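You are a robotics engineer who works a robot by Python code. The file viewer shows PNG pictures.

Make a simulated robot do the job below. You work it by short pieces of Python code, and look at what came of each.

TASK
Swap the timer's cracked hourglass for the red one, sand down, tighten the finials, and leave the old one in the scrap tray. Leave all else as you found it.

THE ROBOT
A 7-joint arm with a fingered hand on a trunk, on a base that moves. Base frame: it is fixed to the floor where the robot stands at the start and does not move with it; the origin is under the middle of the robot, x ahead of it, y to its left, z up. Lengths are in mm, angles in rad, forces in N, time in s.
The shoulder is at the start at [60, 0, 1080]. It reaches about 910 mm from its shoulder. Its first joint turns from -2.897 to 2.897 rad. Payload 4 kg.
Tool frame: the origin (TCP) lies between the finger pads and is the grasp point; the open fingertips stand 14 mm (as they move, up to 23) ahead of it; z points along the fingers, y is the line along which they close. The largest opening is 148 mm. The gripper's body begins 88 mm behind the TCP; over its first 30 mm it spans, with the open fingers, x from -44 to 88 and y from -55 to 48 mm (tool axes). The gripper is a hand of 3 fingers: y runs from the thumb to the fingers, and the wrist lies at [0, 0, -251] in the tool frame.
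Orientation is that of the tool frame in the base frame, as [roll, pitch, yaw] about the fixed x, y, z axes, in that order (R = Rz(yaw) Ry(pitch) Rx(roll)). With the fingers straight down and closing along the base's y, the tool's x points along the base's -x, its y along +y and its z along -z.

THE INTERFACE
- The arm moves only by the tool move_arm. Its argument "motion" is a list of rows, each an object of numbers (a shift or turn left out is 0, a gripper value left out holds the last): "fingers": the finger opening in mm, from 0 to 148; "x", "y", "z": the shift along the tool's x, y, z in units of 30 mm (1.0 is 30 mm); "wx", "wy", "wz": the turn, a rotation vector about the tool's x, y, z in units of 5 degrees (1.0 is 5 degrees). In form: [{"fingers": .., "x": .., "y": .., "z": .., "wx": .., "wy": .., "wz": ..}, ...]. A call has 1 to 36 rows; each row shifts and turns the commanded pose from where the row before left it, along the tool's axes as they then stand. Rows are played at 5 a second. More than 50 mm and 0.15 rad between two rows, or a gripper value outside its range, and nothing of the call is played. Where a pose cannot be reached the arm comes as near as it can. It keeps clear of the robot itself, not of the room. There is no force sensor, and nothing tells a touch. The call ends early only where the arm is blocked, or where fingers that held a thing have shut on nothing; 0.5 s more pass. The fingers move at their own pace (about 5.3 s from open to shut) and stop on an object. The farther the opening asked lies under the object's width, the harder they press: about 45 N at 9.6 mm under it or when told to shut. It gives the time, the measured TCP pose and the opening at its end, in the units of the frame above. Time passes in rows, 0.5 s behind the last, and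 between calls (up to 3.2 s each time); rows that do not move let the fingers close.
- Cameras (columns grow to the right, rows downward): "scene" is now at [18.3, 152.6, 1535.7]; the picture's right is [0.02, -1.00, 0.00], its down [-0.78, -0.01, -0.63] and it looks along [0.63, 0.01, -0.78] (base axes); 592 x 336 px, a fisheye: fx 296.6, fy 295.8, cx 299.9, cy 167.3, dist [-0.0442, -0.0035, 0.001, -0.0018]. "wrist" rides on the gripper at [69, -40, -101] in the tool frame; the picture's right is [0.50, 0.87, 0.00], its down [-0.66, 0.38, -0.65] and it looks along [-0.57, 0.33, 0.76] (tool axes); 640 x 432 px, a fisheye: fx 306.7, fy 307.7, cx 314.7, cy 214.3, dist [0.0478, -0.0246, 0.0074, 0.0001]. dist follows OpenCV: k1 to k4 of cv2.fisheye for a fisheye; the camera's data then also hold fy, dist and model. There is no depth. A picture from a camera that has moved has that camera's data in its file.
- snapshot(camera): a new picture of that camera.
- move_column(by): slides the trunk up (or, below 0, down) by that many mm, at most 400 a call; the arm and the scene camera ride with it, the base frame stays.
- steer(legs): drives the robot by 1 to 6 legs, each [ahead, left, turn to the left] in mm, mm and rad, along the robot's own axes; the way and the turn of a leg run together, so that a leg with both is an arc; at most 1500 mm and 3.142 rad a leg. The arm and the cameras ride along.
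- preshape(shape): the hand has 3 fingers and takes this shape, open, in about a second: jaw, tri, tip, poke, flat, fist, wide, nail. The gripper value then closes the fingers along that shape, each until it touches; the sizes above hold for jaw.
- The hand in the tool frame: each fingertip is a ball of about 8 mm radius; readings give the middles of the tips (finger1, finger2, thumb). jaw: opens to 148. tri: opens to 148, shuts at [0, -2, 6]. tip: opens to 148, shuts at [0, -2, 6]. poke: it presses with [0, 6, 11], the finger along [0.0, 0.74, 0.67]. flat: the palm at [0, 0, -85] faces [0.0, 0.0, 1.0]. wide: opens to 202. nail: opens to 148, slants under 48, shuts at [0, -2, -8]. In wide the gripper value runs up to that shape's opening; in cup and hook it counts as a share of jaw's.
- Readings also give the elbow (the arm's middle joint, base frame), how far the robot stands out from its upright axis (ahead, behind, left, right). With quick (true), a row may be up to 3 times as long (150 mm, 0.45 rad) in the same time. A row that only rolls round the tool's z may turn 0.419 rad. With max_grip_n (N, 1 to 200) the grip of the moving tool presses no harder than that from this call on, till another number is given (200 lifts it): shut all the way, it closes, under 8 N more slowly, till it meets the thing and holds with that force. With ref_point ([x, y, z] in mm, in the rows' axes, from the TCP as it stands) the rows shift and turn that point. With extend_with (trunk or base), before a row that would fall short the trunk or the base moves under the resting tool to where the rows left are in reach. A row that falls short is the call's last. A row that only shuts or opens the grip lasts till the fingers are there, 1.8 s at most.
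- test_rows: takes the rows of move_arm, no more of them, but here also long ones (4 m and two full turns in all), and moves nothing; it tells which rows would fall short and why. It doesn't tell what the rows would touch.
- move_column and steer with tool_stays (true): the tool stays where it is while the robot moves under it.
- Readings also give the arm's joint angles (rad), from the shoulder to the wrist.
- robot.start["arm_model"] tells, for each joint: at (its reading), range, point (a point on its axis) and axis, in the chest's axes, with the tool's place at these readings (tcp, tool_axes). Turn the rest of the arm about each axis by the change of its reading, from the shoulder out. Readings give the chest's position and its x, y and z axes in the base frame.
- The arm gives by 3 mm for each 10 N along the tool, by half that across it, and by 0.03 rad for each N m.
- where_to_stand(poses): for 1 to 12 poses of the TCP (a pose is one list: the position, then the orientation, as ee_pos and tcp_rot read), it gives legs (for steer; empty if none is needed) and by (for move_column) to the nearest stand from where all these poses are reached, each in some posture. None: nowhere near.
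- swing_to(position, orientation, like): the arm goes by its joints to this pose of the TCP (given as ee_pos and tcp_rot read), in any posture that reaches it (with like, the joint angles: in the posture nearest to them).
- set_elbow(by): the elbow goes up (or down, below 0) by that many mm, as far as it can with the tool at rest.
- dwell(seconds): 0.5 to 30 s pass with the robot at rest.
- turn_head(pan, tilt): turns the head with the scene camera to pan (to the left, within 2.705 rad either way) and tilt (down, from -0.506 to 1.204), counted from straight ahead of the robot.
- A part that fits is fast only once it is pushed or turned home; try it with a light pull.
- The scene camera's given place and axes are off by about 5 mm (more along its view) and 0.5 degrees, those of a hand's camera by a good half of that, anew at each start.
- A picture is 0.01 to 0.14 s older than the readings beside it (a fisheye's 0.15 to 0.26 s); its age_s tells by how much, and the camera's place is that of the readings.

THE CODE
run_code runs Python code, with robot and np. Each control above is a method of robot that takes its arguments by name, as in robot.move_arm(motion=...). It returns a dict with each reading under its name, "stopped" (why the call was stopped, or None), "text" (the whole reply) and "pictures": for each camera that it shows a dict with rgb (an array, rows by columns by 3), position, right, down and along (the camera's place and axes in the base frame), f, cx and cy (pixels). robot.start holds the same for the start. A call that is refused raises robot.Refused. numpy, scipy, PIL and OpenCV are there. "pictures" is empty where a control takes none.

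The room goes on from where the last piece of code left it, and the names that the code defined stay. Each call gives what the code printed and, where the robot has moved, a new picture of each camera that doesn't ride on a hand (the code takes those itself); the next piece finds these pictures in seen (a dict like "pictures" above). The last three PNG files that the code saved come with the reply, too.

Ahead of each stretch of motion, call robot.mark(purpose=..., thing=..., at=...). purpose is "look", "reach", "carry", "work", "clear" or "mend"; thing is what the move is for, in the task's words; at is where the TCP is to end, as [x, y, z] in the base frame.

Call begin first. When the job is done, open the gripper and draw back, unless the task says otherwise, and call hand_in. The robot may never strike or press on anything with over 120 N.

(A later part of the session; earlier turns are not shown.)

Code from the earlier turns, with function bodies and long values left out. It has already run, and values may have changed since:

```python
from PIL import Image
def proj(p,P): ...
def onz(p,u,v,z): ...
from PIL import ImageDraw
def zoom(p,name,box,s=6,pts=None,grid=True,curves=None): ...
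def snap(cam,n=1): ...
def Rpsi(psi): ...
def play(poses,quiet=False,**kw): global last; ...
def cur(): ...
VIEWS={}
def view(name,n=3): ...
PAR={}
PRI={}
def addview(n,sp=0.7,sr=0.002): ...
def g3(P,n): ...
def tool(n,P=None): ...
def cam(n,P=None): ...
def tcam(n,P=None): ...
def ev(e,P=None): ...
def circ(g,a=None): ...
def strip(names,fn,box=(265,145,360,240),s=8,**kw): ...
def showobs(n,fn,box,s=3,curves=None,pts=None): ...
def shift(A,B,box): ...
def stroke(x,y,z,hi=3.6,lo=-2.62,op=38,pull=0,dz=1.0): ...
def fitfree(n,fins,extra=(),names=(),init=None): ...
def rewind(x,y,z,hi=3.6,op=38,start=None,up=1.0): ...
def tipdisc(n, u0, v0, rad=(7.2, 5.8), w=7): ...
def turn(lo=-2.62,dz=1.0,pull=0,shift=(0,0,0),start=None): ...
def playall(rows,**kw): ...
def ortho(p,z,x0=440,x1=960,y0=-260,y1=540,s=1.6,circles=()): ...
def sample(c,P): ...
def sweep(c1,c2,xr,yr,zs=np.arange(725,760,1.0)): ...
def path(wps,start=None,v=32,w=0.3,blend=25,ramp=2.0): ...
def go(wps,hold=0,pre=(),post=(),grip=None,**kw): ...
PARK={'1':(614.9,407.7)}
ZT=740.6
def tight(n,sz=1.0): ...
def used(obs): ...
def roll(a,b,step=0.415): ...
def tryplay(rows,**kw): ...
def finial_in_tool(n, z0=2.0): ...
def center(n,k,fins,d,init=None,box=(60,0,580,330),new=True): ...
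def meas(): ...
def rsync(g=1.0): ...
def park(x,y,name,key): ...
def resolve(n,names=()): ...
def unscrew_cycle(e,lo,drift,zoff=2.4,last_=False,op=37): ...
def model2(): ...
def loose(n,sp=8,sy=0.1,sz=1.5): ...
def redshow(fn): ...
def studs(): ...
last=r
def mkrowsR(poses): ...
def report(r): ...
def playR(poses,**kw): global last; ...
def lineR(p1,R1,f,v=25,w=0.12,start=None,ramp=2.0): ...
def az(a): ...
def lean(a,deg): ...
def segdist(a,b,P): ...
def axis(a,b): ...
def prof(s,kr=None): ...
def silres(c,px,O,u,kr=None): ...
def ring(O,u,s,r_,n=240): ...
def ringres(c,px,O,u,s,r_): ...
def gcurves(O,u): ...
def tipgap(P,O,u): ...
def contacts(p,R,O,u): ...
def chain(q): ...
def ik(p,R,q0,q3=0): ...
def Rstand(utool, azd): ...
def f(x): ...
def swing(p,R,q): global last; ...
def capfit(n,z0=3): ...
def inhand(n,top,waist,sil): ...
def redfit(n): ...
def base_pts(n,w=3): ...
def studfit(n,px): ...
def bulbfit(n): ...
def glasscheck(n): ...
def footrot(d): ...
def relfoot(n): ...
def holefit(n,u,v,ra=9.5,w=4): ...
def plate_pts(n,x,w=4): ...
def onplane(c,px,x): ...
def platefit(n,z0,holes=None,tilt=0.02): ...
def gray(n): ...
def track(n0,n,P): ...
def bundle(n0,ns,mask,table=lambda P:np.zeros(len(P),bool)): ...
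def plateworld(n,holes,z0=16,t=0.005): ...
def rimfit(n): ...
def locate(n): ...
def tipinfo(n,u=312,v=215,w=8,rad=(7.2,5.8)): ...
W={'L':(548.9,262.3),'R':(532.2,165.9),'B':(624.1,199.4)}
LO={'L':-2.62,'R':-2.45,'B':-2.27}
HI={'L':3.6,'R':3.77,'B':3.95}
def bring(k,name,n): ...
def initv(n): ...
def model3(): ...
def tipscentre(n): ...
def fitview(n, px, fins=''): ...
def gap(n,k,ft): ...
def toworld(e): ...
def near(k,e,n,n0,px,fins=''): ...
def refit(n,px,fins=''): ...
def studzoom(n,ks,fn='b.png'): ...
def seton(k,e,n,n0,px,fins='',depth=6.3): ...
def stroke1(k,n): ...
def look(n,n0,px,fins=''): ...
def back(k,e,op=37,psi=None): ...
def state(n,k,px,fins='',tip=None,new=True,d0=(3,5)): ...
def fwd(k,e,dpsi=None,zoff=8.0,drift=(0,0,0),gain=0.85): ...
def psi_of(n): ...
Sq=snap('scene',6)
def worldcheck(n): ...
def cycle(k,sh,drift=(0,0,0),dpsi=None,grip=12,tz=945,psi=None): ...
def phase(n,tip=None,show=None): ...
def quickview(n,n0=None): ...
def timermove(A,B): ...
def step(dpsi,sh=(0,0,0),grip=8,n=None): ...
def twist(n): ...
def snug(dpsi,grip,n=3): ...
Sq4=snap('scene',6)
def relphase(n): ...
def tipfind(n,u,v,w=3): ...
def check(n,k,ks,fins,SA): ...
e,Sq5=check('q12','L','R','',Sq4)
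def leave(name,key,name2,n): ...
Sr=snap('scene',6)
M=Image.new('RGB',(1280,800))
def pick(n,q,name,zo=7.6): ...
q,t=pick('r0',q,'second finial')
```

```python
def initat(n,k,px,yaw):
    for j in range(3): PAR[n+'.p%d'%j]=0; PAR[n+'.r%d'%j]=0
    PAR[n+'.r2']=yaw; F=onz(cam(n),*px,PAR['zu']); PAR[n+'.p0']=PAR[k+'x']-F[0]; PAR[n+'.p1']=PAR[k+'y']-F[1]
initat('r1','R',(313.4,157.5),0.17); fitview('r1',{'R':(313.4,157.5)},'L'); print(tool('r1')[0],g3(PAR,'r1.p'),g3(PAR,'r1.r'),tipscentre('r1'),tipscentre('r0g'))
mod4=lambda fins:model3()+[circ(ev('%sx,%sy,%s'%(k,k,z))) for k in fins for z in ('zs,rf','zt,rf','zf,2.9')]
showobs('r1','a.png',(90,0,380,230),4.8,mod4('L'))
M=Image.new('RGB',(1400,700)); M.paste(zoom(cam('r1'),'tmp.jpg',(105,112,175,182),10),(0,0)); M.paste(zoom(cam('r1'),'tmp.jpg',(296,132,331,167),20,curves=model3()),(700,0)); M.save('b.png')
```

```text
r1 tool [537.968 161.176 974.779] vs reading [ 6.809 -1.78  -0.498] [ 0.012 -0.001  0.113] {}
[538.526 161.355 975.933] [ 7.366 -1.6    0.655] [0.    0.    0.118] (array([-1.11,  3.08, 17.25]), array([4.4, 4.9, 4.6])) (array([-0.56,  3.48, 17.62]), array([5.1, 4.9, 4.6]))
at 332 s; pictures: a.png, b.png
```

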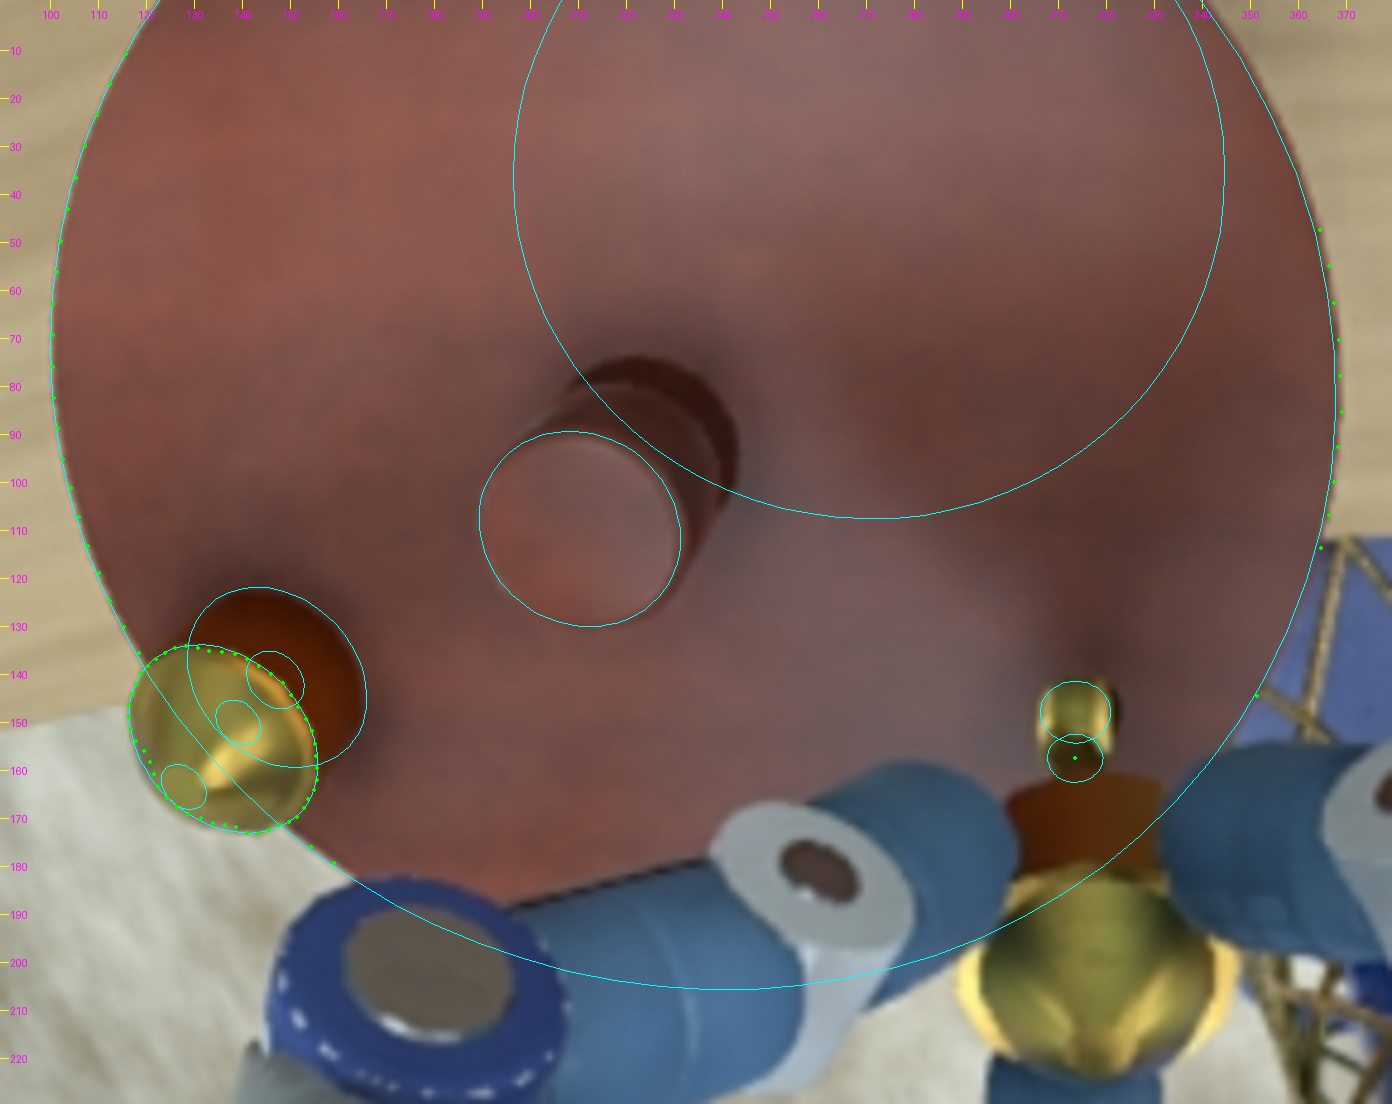

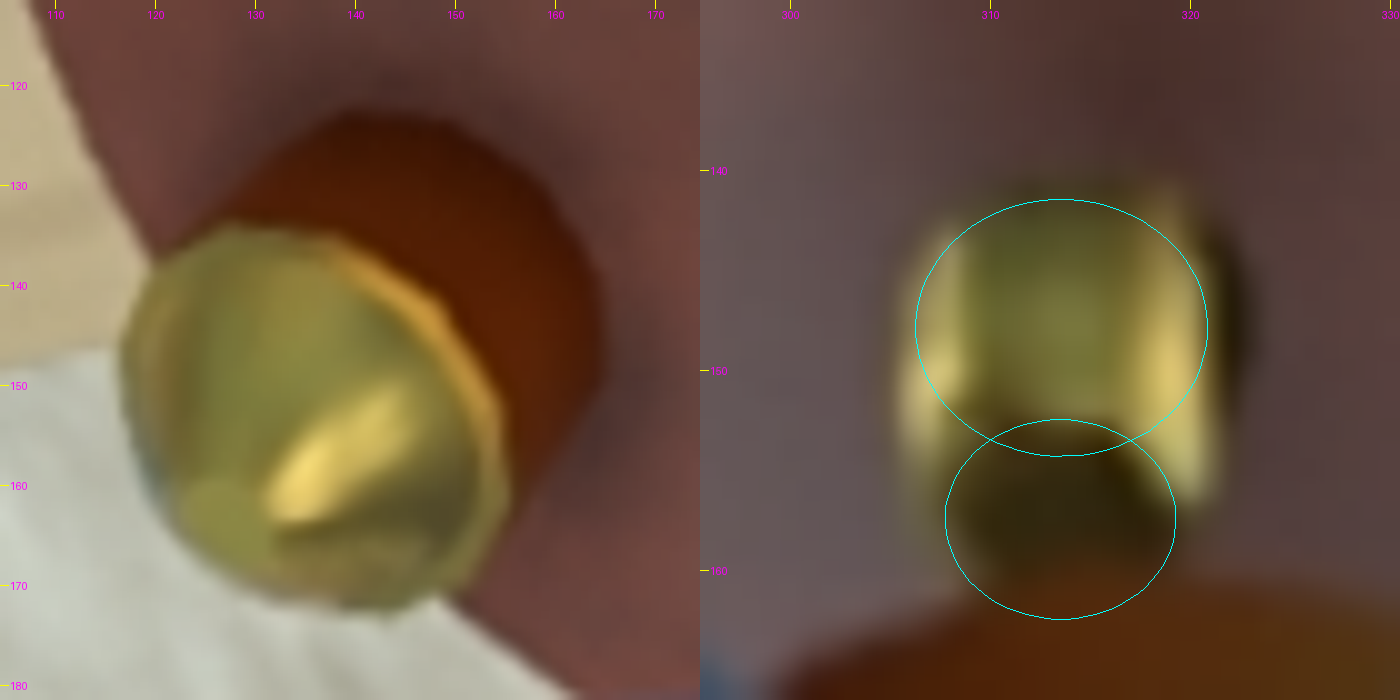

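```python
resolve('r1',['pdx','pdy']); print(PAR['pdx'],PAR['pdy'],g3(PAR,'r1.r'))
YAW=[0.118]
def toworld(e): c,s=np.cos(-YAW[0]),np.sin(-YAW[0]); return np.array([c*e[0]-s*e[1],s*e[0]+c*e[1],e[2]])
FT=[-0.3,3.1,15.7]; e=gap('r1','R',FT)
near('R',e,'r2','r1','','L'); print(tool('r2')[0],g3(PAR,'r2.p'),g3(PAR,'r2.r')); e=gap('r2','R',FT)
def fintip(n,k):
    uv=proj(cam(n),circ(ev('%sx,%sy,zf,2.9'%(k,k)))); return tipdisc(n,*uv[:-1].mean(0),rad=np.ptp(uv,axis=0)/2,w=2)
PRI['r2.r2']=(PAR['r1.r2'],0.004); resolve('r2'); print(g3(PAR,'r2.r')); e=gap('r2','R',FT)
showobs('r2','a.png',(60,0,400,250),4,mod4('L'))
```

```text
0.13600230758036141 -0.41640199777610415 [0.001 0.    0.119]
stud tip - finial bottom [  0.866   1.84  -22.273]
t 332.8 cmd [531.076 164.426 955.527] psi -2.45 err [ 1.524  0.574 -2.127] rot [ 0.    -0.     0.002] w 20.3 q7 -2.808 stop None
r2 tool [539.618 164.494 957.005] vs reading [ 7.231 -0.429  2.844] [0.001 0.002 0.135] {}
[539.298 164.316 957.136] [ 6.91  -0.606  2.975] [ 0.    -0.     0.131]
stud tip - finial bottom [ 0.055 -1.082 -3.519]
[ 0.001 -0.001  0.124]
stud tip - finial bottom [ 0.565 -1.265 -3.461]
at 333 s; pictures: scene, a.png
```

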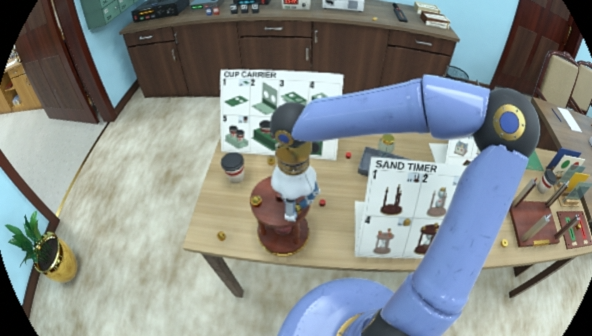

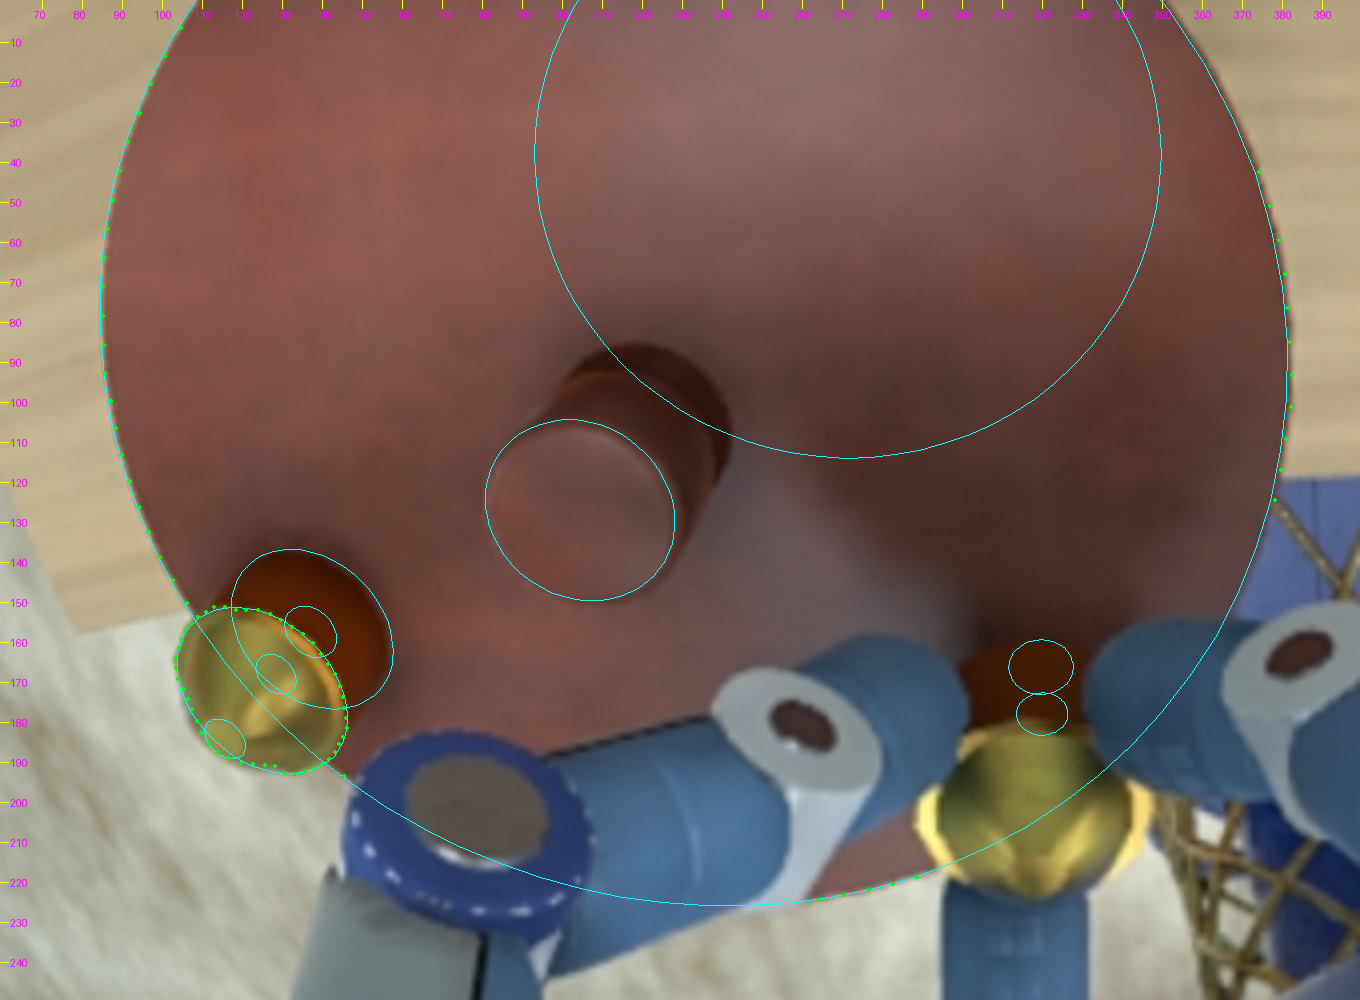

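```python
def seton(k,e,n,n0,px,fins,FT,depth=5.9):
    e=toworld(e); a=cur(); d=np.r_[e[0],e[1],0,0,0]; z=np.array([0,0,1.,0,0])
    play([a+d+z*e[2]*.5,a+d+z*(e[2]-1),a+d+z*(e[2]-depth*.62),a+d+z*(e[2]-depth)])
    view(n);addview(n)
    for j in ['p0','p1','p2','r2']: PAR[n+'.'+j]=PAR[n0+'.'+j]
    refit(n,px,fins); print(tool(n)[0],g3(PAR,n+'.p'),g3(PAR,n+'.r'),tipscentre(n)); showobs(n,'a.png',(60,0,580,330),2.0,mod4(fins)); strip([n0,n],'b.png',s=5); return gap(n,k,FT)
e=seton('R',np.array([0.4,-1.2,-3.5]),'r3','r2','','L',FT)
```

```text
t 333.9 cmd [531.332 163.187 946.127] psi -2.45 err [0.768 1.713 0.973] rot [-0.001 -0.002  0.002] w 20.2 q7 -2.798 stop None
r3 tool [540.13  164.098 947.612] vs reading [ 7.84  -0.244 -0.284] [0.001 0.009 0.142] {}
[539.085 164.053 947.538] [ 6.795 -0.29  -0.358] [-0.     0.     0.131] (array([-0.74,  2.85, 16.99]), array([4.4, 5. , 4.6]))
stud tip - finial bottom [ 0.25  -0.807  6.08 ]
at 334 s; pictures: scene, a.png, b.png
```

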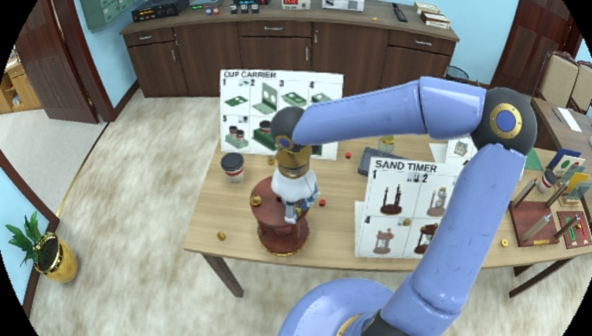

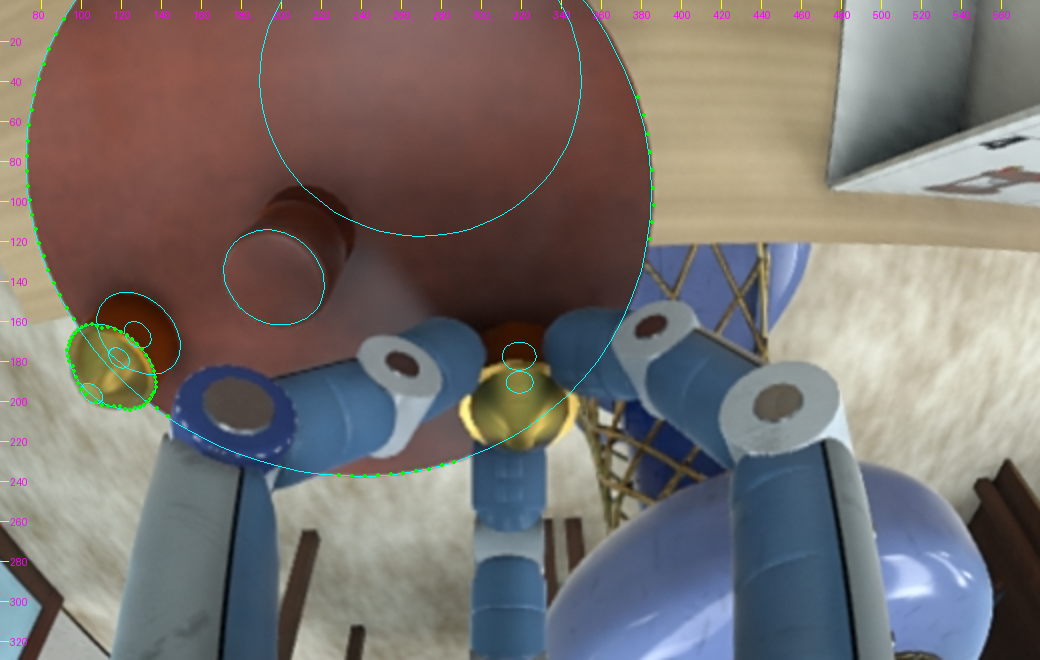

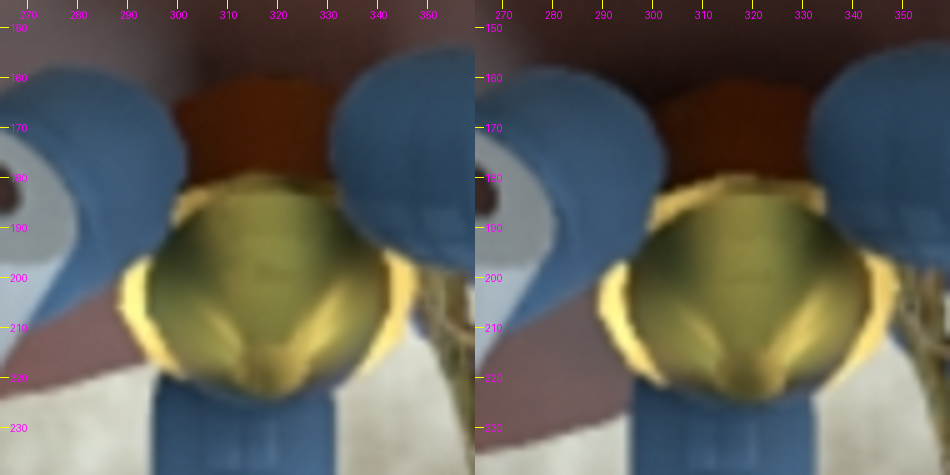

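```python
def stroke1(k,ecc,corr=(0,0),dz=-1.6):
    a=cur(); ec=np.r_[ecc,0]; F=a[:3]+Rpsi(a[3])@ec; ps=list(np.linspace(a[3],HI[k]-.1,16)[1:])+[HI[k]]
    rows=[np.r_[F+np.r_[np.array(corr)*min(1,(i+1)/3),dz*min(1,(i+2)/16)]-Rpsi(p)@ec,p,0] for i,p in enumerate(ps)]
    return tryplay(rows,max_grip_n=15)
robot.mark(purpose='work',thing='second finial',at=[529.5,161,944])
stroke1('R',(-0.8,3.0),(0,-0.5))
def check(n,k,ks,fins,SA,d0=(2,4)):
    view(n);addview(n); q,b=finial_in_tool(n,0.0); m=proj(tcam(n),[b[1],b[2],-9.6])[0]; t=tipfind(n,*m,3)
    e=state(n,k,ks,fins,tip=t,new=False,d0=d0); ph=phase(n,t); R=tool(n)[1]; th=np.radians(ph[0]); d=R@[np.cos(th),np.sin(th),0]
    print('phase %.1f (%.3f)'%ph,'relphase %.1f'%(np.degrees(np.arctan2(d[1],d[0]))%30),'twist',twist(n),'tips',tipscentre(n)[0]); S=snap('scene',6)
    if SA is not None:
        for nm,bx in BOX.items():
            try: print(nm,shift(SA,S,bx),end=' ')
            except Exception: print(nm,None,end=' ')
    a=Image.open('a.png'); a=a.resize((int(a.width*440/a.height),440)); b=zoom(tcam(n),'tmp.jpg',(268,145,356,233),5); ImageDraw.Draw(b).ellipse([(t[0]+.5-268)*5-2,(t[1]+.5-145)*5-2,(t[0]+.5-268)*5+2,(t[1]+.5-145)*5+2],fill=(0,255,0))
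    M=Image.new('RGB',(a.width+b.width,440)); M.paste(a,(0,0)); M.paste(b,(a.width,0)); M.save('a.png'); return e,S
BOX={'foot':(258,240,314,258),'L':(248,192,264,210)}
e,Sr4=check('r4','R','','L',None)
```

```text
t 337.6 cmd [531.214 162.843 944.527] psi 3.77 err [0.186 2.257 1.973] rot [ 0.003 -0.005 -0.003] w 20.1 q7 2.74 stop None
r4 tip [317.6 219.7] in tool [  1.5   1.8 -11.8] | tool z 946.3 d 3.49(0.39) d by axis 6.06 tip-tool [-1.81 -2.61  9.19] offs [ 7.8 -0.8 -0.3] [0.001 0.001 0.158]
phase 22.7 (0.023) relphase 10.2 twist (array([-8.8,  5.5,  4.2]), np.float64(0.3)) tips [-0.74  2.85 16.99]
at 338 s; pictures: scene, a.png
```

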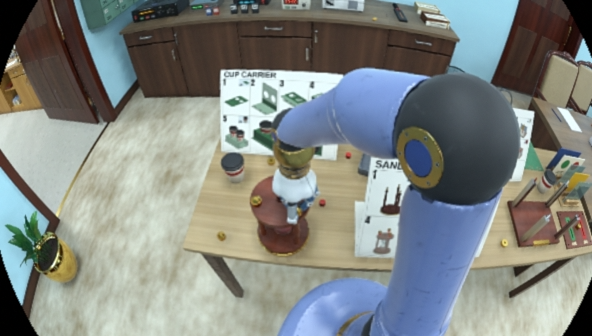

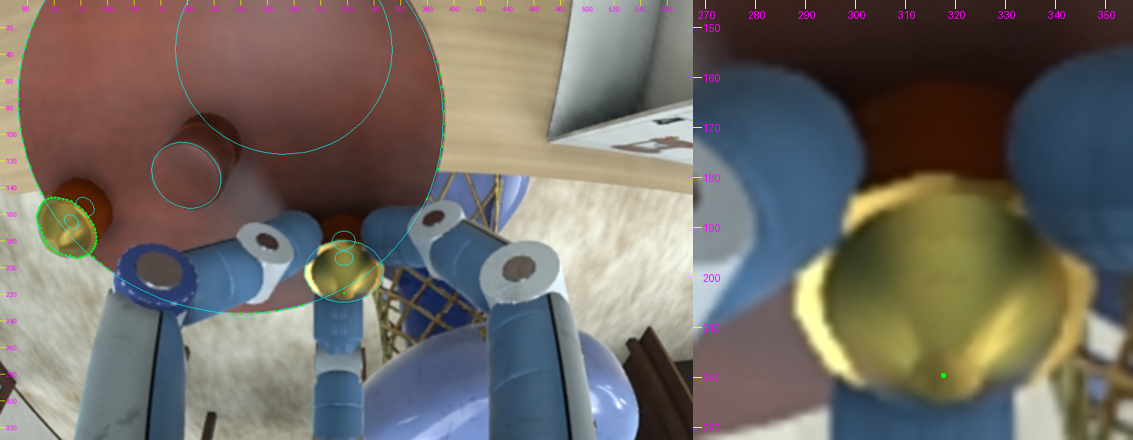

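```python
rows=back('R',[-2.0,-2.3,1.6]); b=rows[-1].copy(); 
rows=back('R',[-2.0,-2.3,1.6],psi=LO['R']+0.1)+[b]
tryplay(rows); e,Sr5=check('r5','R','','L',Sr4)
```

```text
t 342.2 cmd [528.957 160.795 946.127] psi -2.45 err [-1.157  1.205 -1.827] rot [-0.003  0.002  0.002] w 36.7 q7 -2.794 stop None
r5 tip [312.7 215.9] in tool [ 0.5  0.2 -9.5] | tool z 944.8 d 3.73(0.41) d by axis 2.30 tip-tool [ 1.59 -0.52 10.96] offs [ 7.9 -1.   0.3] [-0.     0.     0.093]
phase 17.5 (0.024) relphase 8.3 twist (array([-0.2,  1.2,  1.6]), np.float64(0.9)) tips [-0.14  0.95 26.66]
foot (array([-0.1 , -0.13]), 0.991) L (array([0.07, 0.15]), 0.972)
at 342 s; pictures: scene, a.png
```

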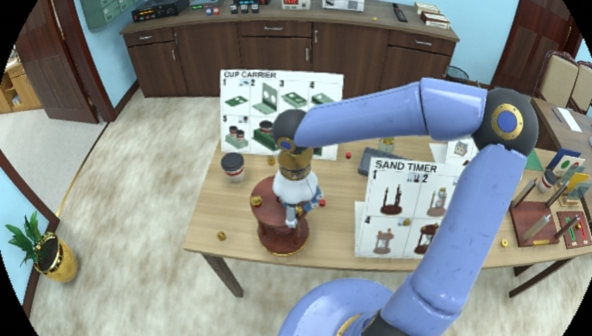

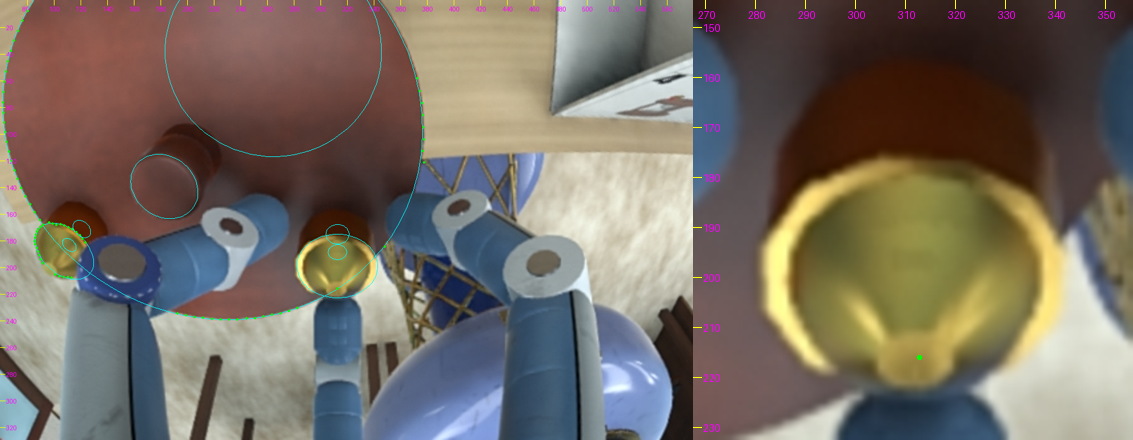

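```python
def turnrows(g,dp,drift=(0,0,0)):
    b=g+np.r_[(np.array(drift)+[0,0,-1.2])*dp/6.28,dp,0]; m=b.copy(); m[3]-=0.1; return [g]+roll(g,m)+[b]
a=cur()+np.r_[toworld([1.1,0,2.5]),0,0]; g=a.copy(); g[4]=0
tryplay([a]+turnrows(g,HI['R']-g[3],(-0.5,0,0)),max_grip_n=12)
e,Sr6=check('r6','R','','L',Sr5)
```

```text
t 347.4 cmd [529.554 160.665 947.438] psi 3.77 err [ 0.346  1.935 -0.438] rot [-0.001 -0.    -0.003] w 19.7 q7 2.73 stop None
r6 tip [312.4 216. ] in tool [ 0.5  0.1 -9.5] | tool z 945.6 d 2.75(0.41) d by axis 3.15 tip-tool [ 0.   -0.17  9.15] offs [ 7.1 -0.9 -1.1] [-0.001 -0.001  0.127]
phase 21.0 (0.027) relphase 10.2 twist (array([ 0.5,  2.5, -0.9]), np.float64(0.7)) tips [-0.03  0.78 17.78]
foot (array([-0.07,  0.12]), 0.986) L (array([-0.15, -0.23]), 0.965)
at 347 s; pictures: scene, a.png
```

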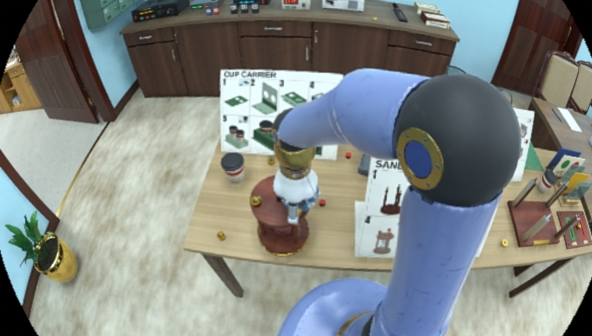

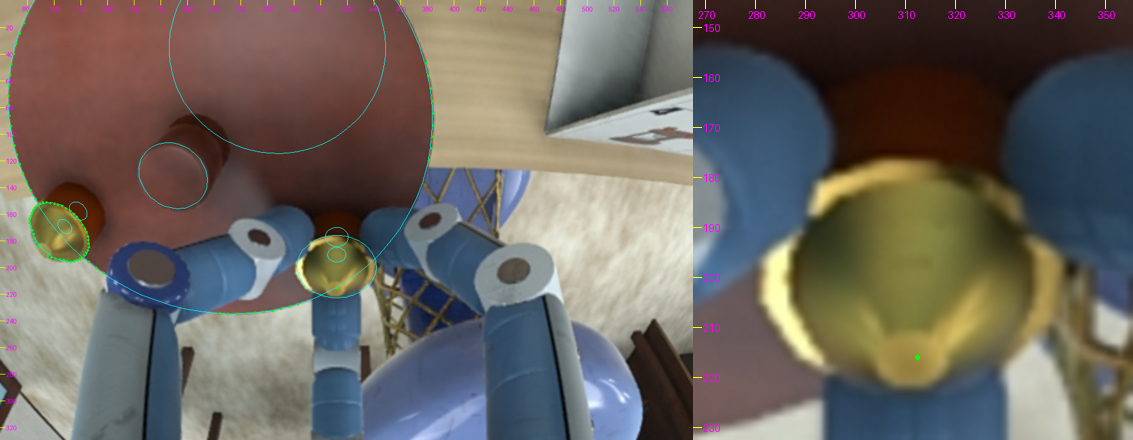

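```python
def cycle(k,sh,drift=(0,0,0),dpsi=None,grip=12,tz=945,psi=None):
    rows=back(k,sh,psi=psi); g=rows[-1].copy(); g[4]=0; dp=HI[k]-g[3] if dpsi is None else dpsi
    if tz+sh[2]<947:   # keep the knuckles over the knob while winding back
        up=min(3.5,947.3-tz-sh[2])
        for i,r_ in enumerate(rows[1:]): r_[2]+=up*min(1,(i+1)/2,(len(rows)-2-i)/2)
    return tryplay(rows+turnrows(g,dp,drift),max_grip_n=grip)
cycle('R',[0.2,0.4,0.8],(-0.5,0,0),grip=10,tz=945.6)
e,Sr7=check('r7','R','','L',Sr6)
```

```text
t 356.4 cmd [529.304 161.039 947.05 ] psi 3.77 err [ 2.096  0.361 -3.95 ] rot [ 0.003 -0.004 -0.008] w 18.3 q7 2.737 stop None
r7 tip [315.3 217.9] in tool [  1.    1.1 -10.7] | tool z 943.8 d 1.83(0.39) d by axis 2.52 tip-tool [-0.22 -1.48  9.99] offs [ 6.5  0.4 -0.4] [-0.    -0.     0.164]
phase 18.7 (0.024) relphase 14.3 twist (array([-2.3, -1.5, -0.9]), np.float64(-1.5)) tips [-0.43  1.24 17.55]
foot (array([-0.09, -0.08]), 0.986) L (array([0.25, 0.3 ]), 0.963)
at 356 s; pictures: scene, a.png
```

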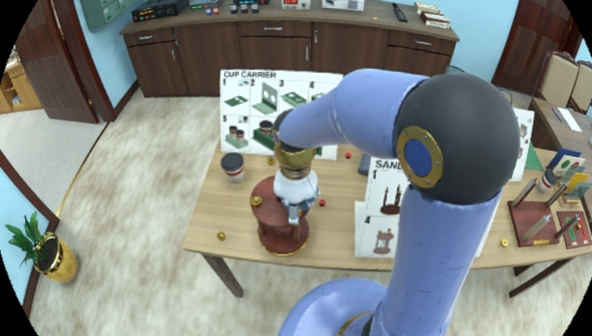

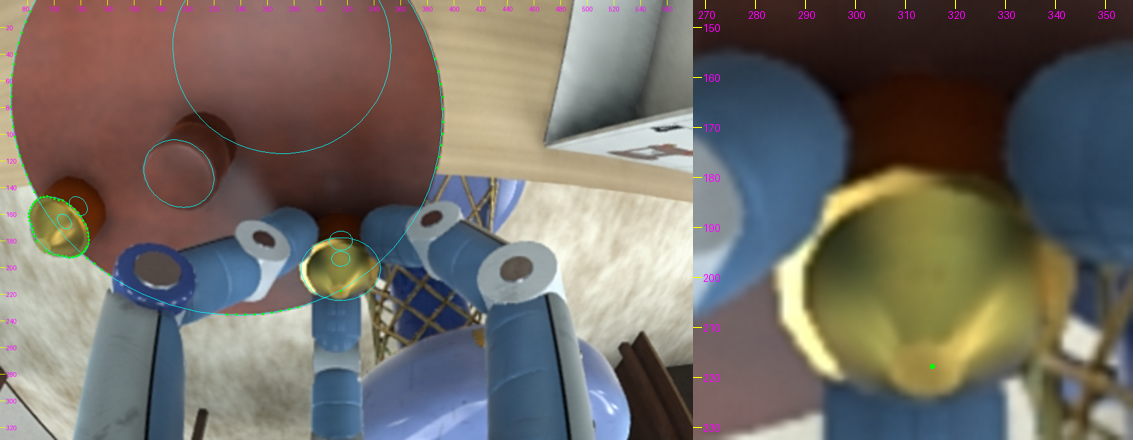

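```python
cycle('R',[0.1,-0.6,1.5],(-0.5,0,0),grip=8,tz=943.8)
e,Sr8=check('r8','R','','L',Sr7)
```

```text
t 365.5 cmd [528.838 160.431 947.361] psi 3.77 err [ 0.562  2.369 -2.561] rot [ 0.    -0.003 -0.011] w 20.3 q7 2.735 stop None
r8 tip [314.7 213.3] in tool [ 0.9  0.9 -7.9] | tool z 945.0 d -0.17(0.41) d by axis 0.92 tip-tool [-0.57 -1.39  6.86] offs [ 7.6 -0.5 -0.6] [0.001 0.001 0.14 ]
phase 12.3 (0.036) relphase 19.2 twist (array([-8.4,  1.8, -4.1]), np.float64(-3.6)) tips [ 0.61  1.82 18.16]
foot (array([0.02, 0.12]), 0.995) L (array([0.16, 0.05]), 0.984)
at 366 s; pictures: scene, a.png
```

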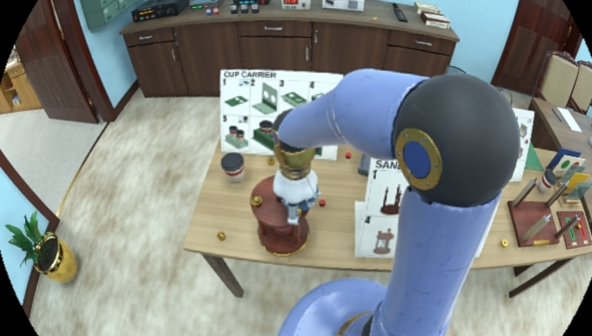

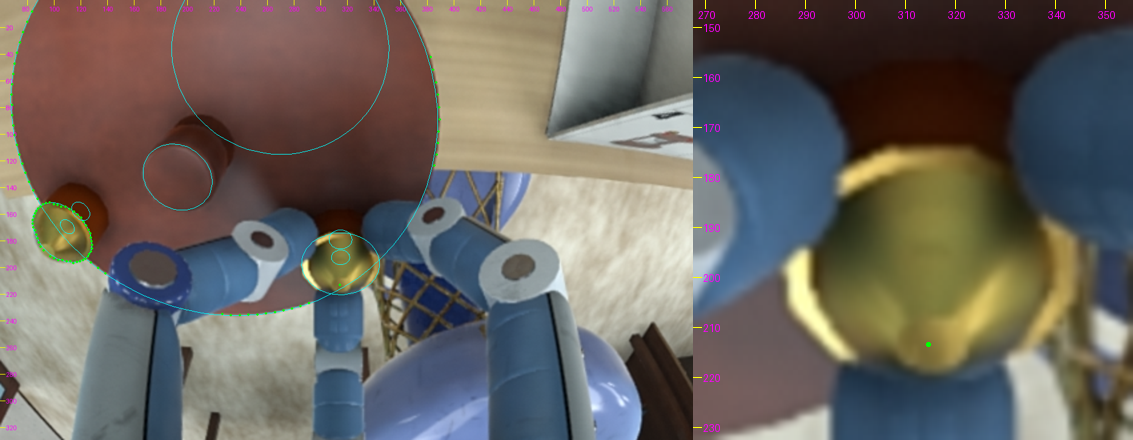

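```python
cycle('R',[-0.7,-1.1,-0.6],dpsi=0.785,grip=15,tz=945.0,psi=1.0)
BOX['B']=(279,172,294,186)
e,Sr9=check('r9','R','B','',Sr8,d0=(0,1))
```

```text
t 370.3 cmd [528.013 159.421 946.611] psi 1.79 err [ 0.987  1.479 -2.711] rot [ 0.002  0.    -0.003] w 20.7 q7 0.829 stop None
r9 tip [311.5 214. ] in tool [ 0.3 -0.2 -8.3] | tool z 943.4 d 0.10(0.41) d by axis -0.24 tip-tool [-0.1   0.66  8.68] offs [ 7.9 -0.5  0. ] [-0.     0.002  0.199]
phase 22.8 (0.019) relphase 6.1 twist (array([-0.7,  1.8, -3. ]), np.float64(-0.6)) tips [ 0.73 -0.21 17.62]
foot (array([ 0.01, -0.01]), 0.993) L (array([0.13, 0.59]), 0.814) B (array([0.64, 0.93]), 0.98)
at 370 s; pictures: scene, a.png
```

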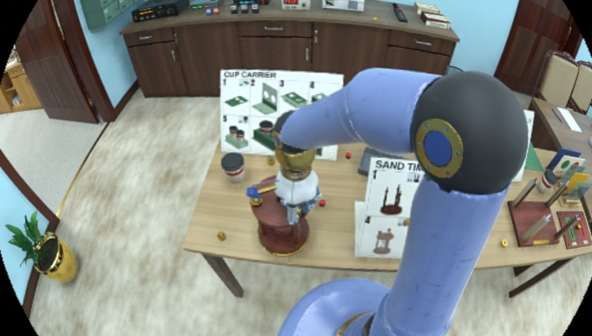

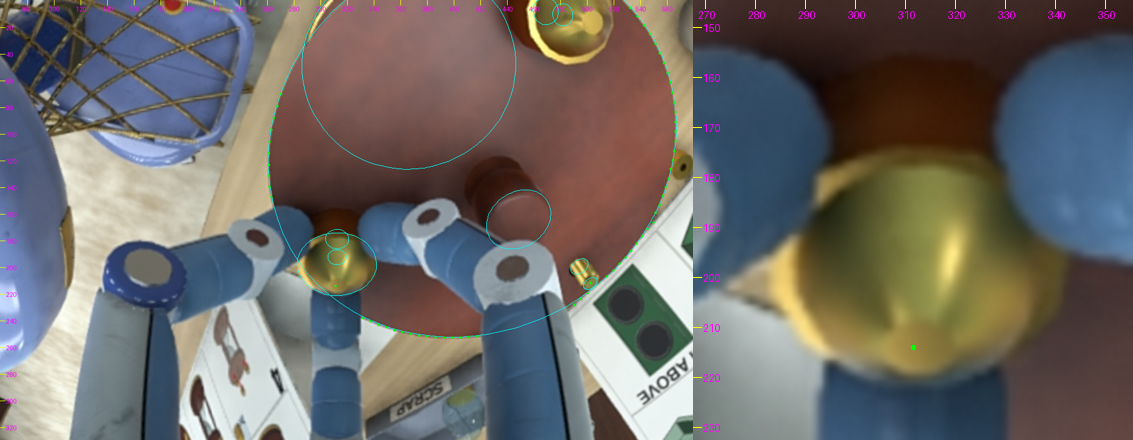

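```python
def snug(dpsi,grip,sh=(0,0,0)):
    a=cur(); d=np.r_[sh,dpsi,0]; return tryplay([a+d*.75,a+d],max_grip_n=grip)
snug(0.42,22)
e,Sr10=check('r10','R','B','L',Sr9,d0=(0,1))
```

```text
t 371.1 cmd [528.013 159.421 946.611] psi 2.21 err [ 2.287  1.479 -3.411] rot [-0.001  0.002 -0.004] w 19.8 q7 1.225 stop None
r10 tip [310.5 215.2] in tool [ 0.1 -0.6 -9.1] | tool z 942.9 d 0.45(0.40) d by axis 0.01 tip-tool [-0.32  0.73  9.5 ] offs [ 8.2 -1.2  0.1] [0.002 0.002 0.137]
phase 8.1 (0.031) relphase 23.2 twist (array([-15.5,  -6.2,   0.7]), np.float64(-7.0)) tips [-0.3   0.35 17.35]
foot (array([-0.11,  0.12]), 0.995) L (array([-0.2 , -0.44]), 0.743) B (array([-0.43, -0.47]), 0.971)
at 371 s; pictures: scene, a.png
```

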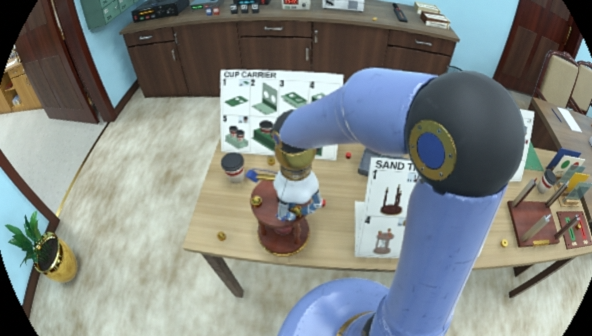

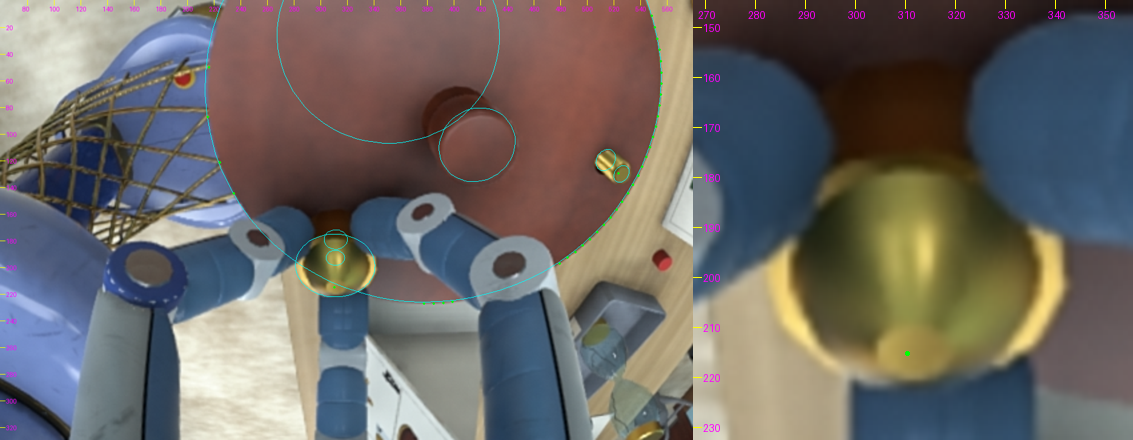

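```python
snug(0.36,22)
e,Sr11=check('r11','R','B','',Sr10,d0=(0,1))
```

```text
t 372.0 cmd [528.013 159.421 946.611] psi 2.56 err [ 2.387  1.679 -3.711] rot [0.003 0.004 0.004] w 19.7 q7 1.552 stop None
r11 tip [311.9 217.6] in tool [  0.4  -0.1 -10.5] | tool z 942.5 d 0.75(0.29) d by axis 1.06 tip-tool [ 0.24 -0.01 10.19] offs [ 7.5 -0.8 -0.2] [ 0.001 -0.     0.137]
phase 25.9 (0.015) relphase 15.3 twist (array([-20.7, -11.1,   0.1]), np.float64(-10.6)) tips [-0.43  0.45 16.95]
foot (array([0.17, 0.11]), 0.996) L (array([0.02, 0.13]), 0.99) B (array([0.36, 0.09]), 0.98)
at 372 s; pictures: scene, a.png
```

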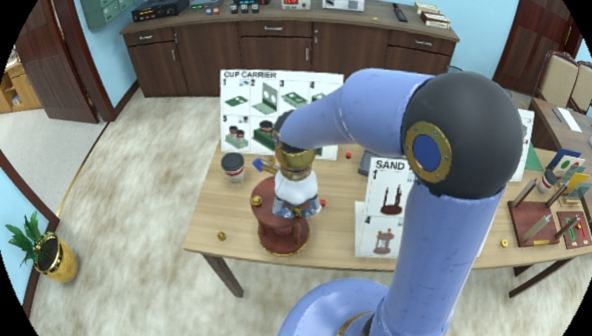

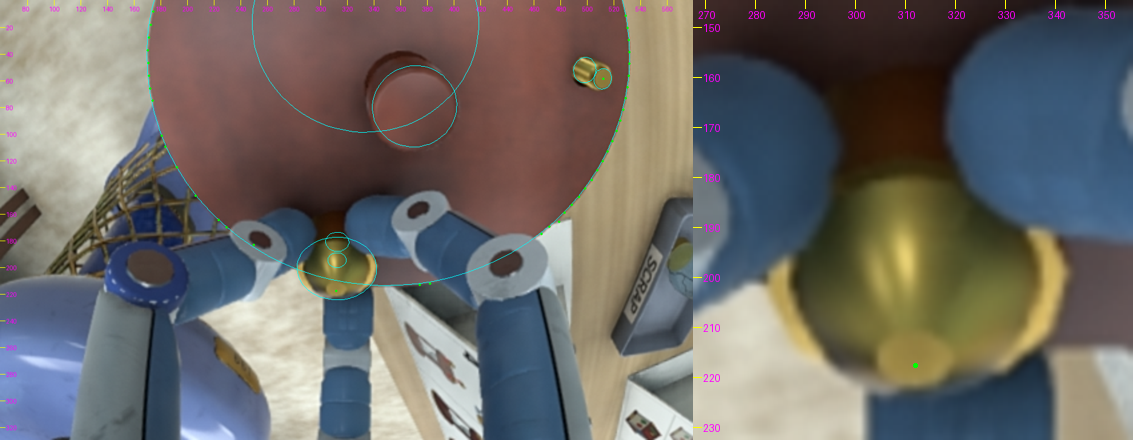

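```python
snug(0.30,22)
e,Sr12=check('r12','R','B','',Sr11,d0=(0,1))
```

```text
t 372.9 cmd [528.013 159.421 946.611] psi 2.86 err [ 2.787  1.879 -3.711] rot [0.    0.001 0.006] w 19.6 q7 1.841 stop None
r12 tip [311.  218.4] in tool [  0.2  -0.4 -11. ] | tool z 942.5 d 0.35(0.30) d by axis 1.51 tip-tool [-0.56 -0.41  9.82] offs [ 8.  -0.1 -0.7] [-0.     0.     0.148]
phase 21.6 (0.021) relphase 3.2 twist (array([-21.4, -14.4,   4.8]), np.float64(-10.3)) tips [-1.82  0.36 16.92]
foot (array([ 0.48, -0.39]), 0.989) L (array([ 0.46, -0.41]), 0.944) B (array([-0.82, -0.02]), 0.973)
at 373 s; pictures: scene, a.png
```

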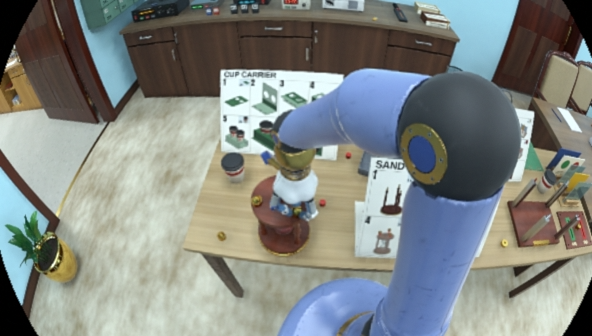

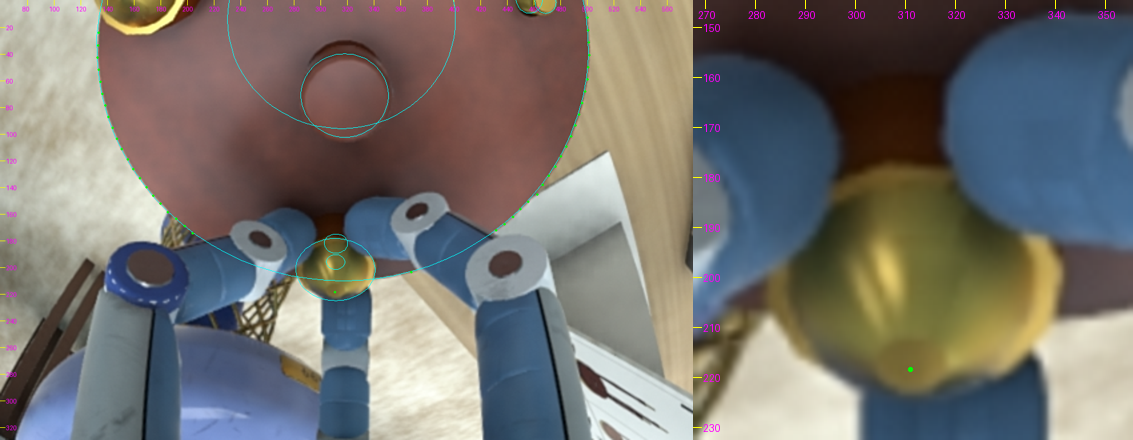

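```python
snug(0.22,22)
e,Sr13=check('r13','R','','L',Sr12,d0=(0,1))
for n in ['e0','e1','e2','f0','f1','f2','f3','g0','g1','g2','g3']:
    try: print(n,'psi %.2f'%psi_of(n),VIEWS[n]['tp'].round(0),'%.1f %.3f'%phase(n),relphase(n),twist(n)[1],tipscentre(n)[0][2])
    except Exception as ex: print(n,'x')
```

```text
t 373.7 cmd [528.013 159.421 946.611] psi 3.08 err [ 0.487  2.179 -2.711] rot [0.004 0.001 0.013] w 19.6 q7 2.046 stop None
r13 tip [310.4 227.5] in tool [  0.1  -0.5 -16.1] | tool z 942.8 d 5.15(0.24) d by axis 6.99 tip-tool [-1.19 -0.71 14.31] offs [ 8.7 -0.5 -0.8] [0.    0.001 0.246]
phase 13.6 (0.067) relphase 4.4 twist (array([-10.8,  -6. ,   6.1]), np.float64(-3.6)) tips [-2.2   0.34 16.94]
foot (array([ 6.78, -1.95]), 0.969) L (array([ 7.73, -6.29]), 0.835) B (array([-0.11,  0.15]), 0.988) e0 psi 0.70 [616. 406. 778.] 26.1 0.027 23.9 -1.3 17.72
e1 psi 0.70 [615. 408. 757.] 27.3 0.016 22.7 0.8 17.18
e2 psi 0.70 [615. 408. 757.] 24.9 0.027 25.1 0.5 27.38
f0 psi -2.51 [536. 169. 973.] 13.8 0.022 12.2 0.5 27.38
f1 psi -2.51 [535. 167. 947.] 4.2 0.026 21.4 -0.6 24.85
f2 x
f3 psi -2.51 [535. 167. 946.] 9.2 0.036 15.0 -0.4 26.4
g0 psi -2.48 [623. 199. 972.] 21.9 0.030 1.7 -0.2 26.41
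g1 psi -2.33 [626. 200. 945.] 22.2 0.031 22.8 1.3 24.07
g2 x
g3 psi -2.33 [627. 199. 948.] 27.4 0.030 17.9 0.1 25.56
at 375 s; pictures: scene, a.png
```

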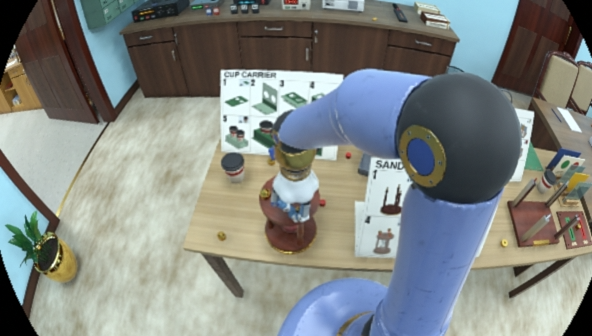

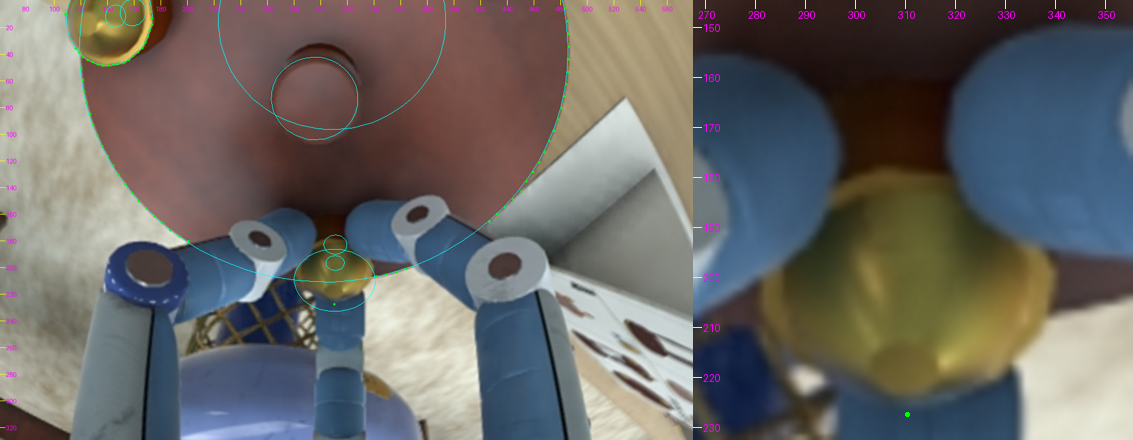

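```python
S_=snap('scene',4); sn=robot.snapshot(camera='wrist'); print({k:v for k,v in sn.items() if k not in('pictures',)})
M=Image.new('RGB',(1620,720))
for i,v in enumerate([Sr12,Sr13,S_]): M.paste(zoom(v,'tmp.jpg',(240,145,330,265),6),(540*i,0))
M.save('a.png')
view('r14'); addview('r14')
M=Image.new('RGB',(1280,864))
for i,n in enumerate(['r11','r12','r13','r14']): M.paste(Image.fromarray(VIEWS[n]['rgb']),((i%2)*640,(i//2)*432))
M.save('b.png'); print(VIEWS['r13']['position'],VIEWS['r14']['position'])
```

```text
{'stopped': None, 'text': 'taken', 'taken': ''}
[ 596.1  206.5 1044.6] [ 593.5  204.5 1046.1]
at 375 s; pictures: a.png, b.png
```

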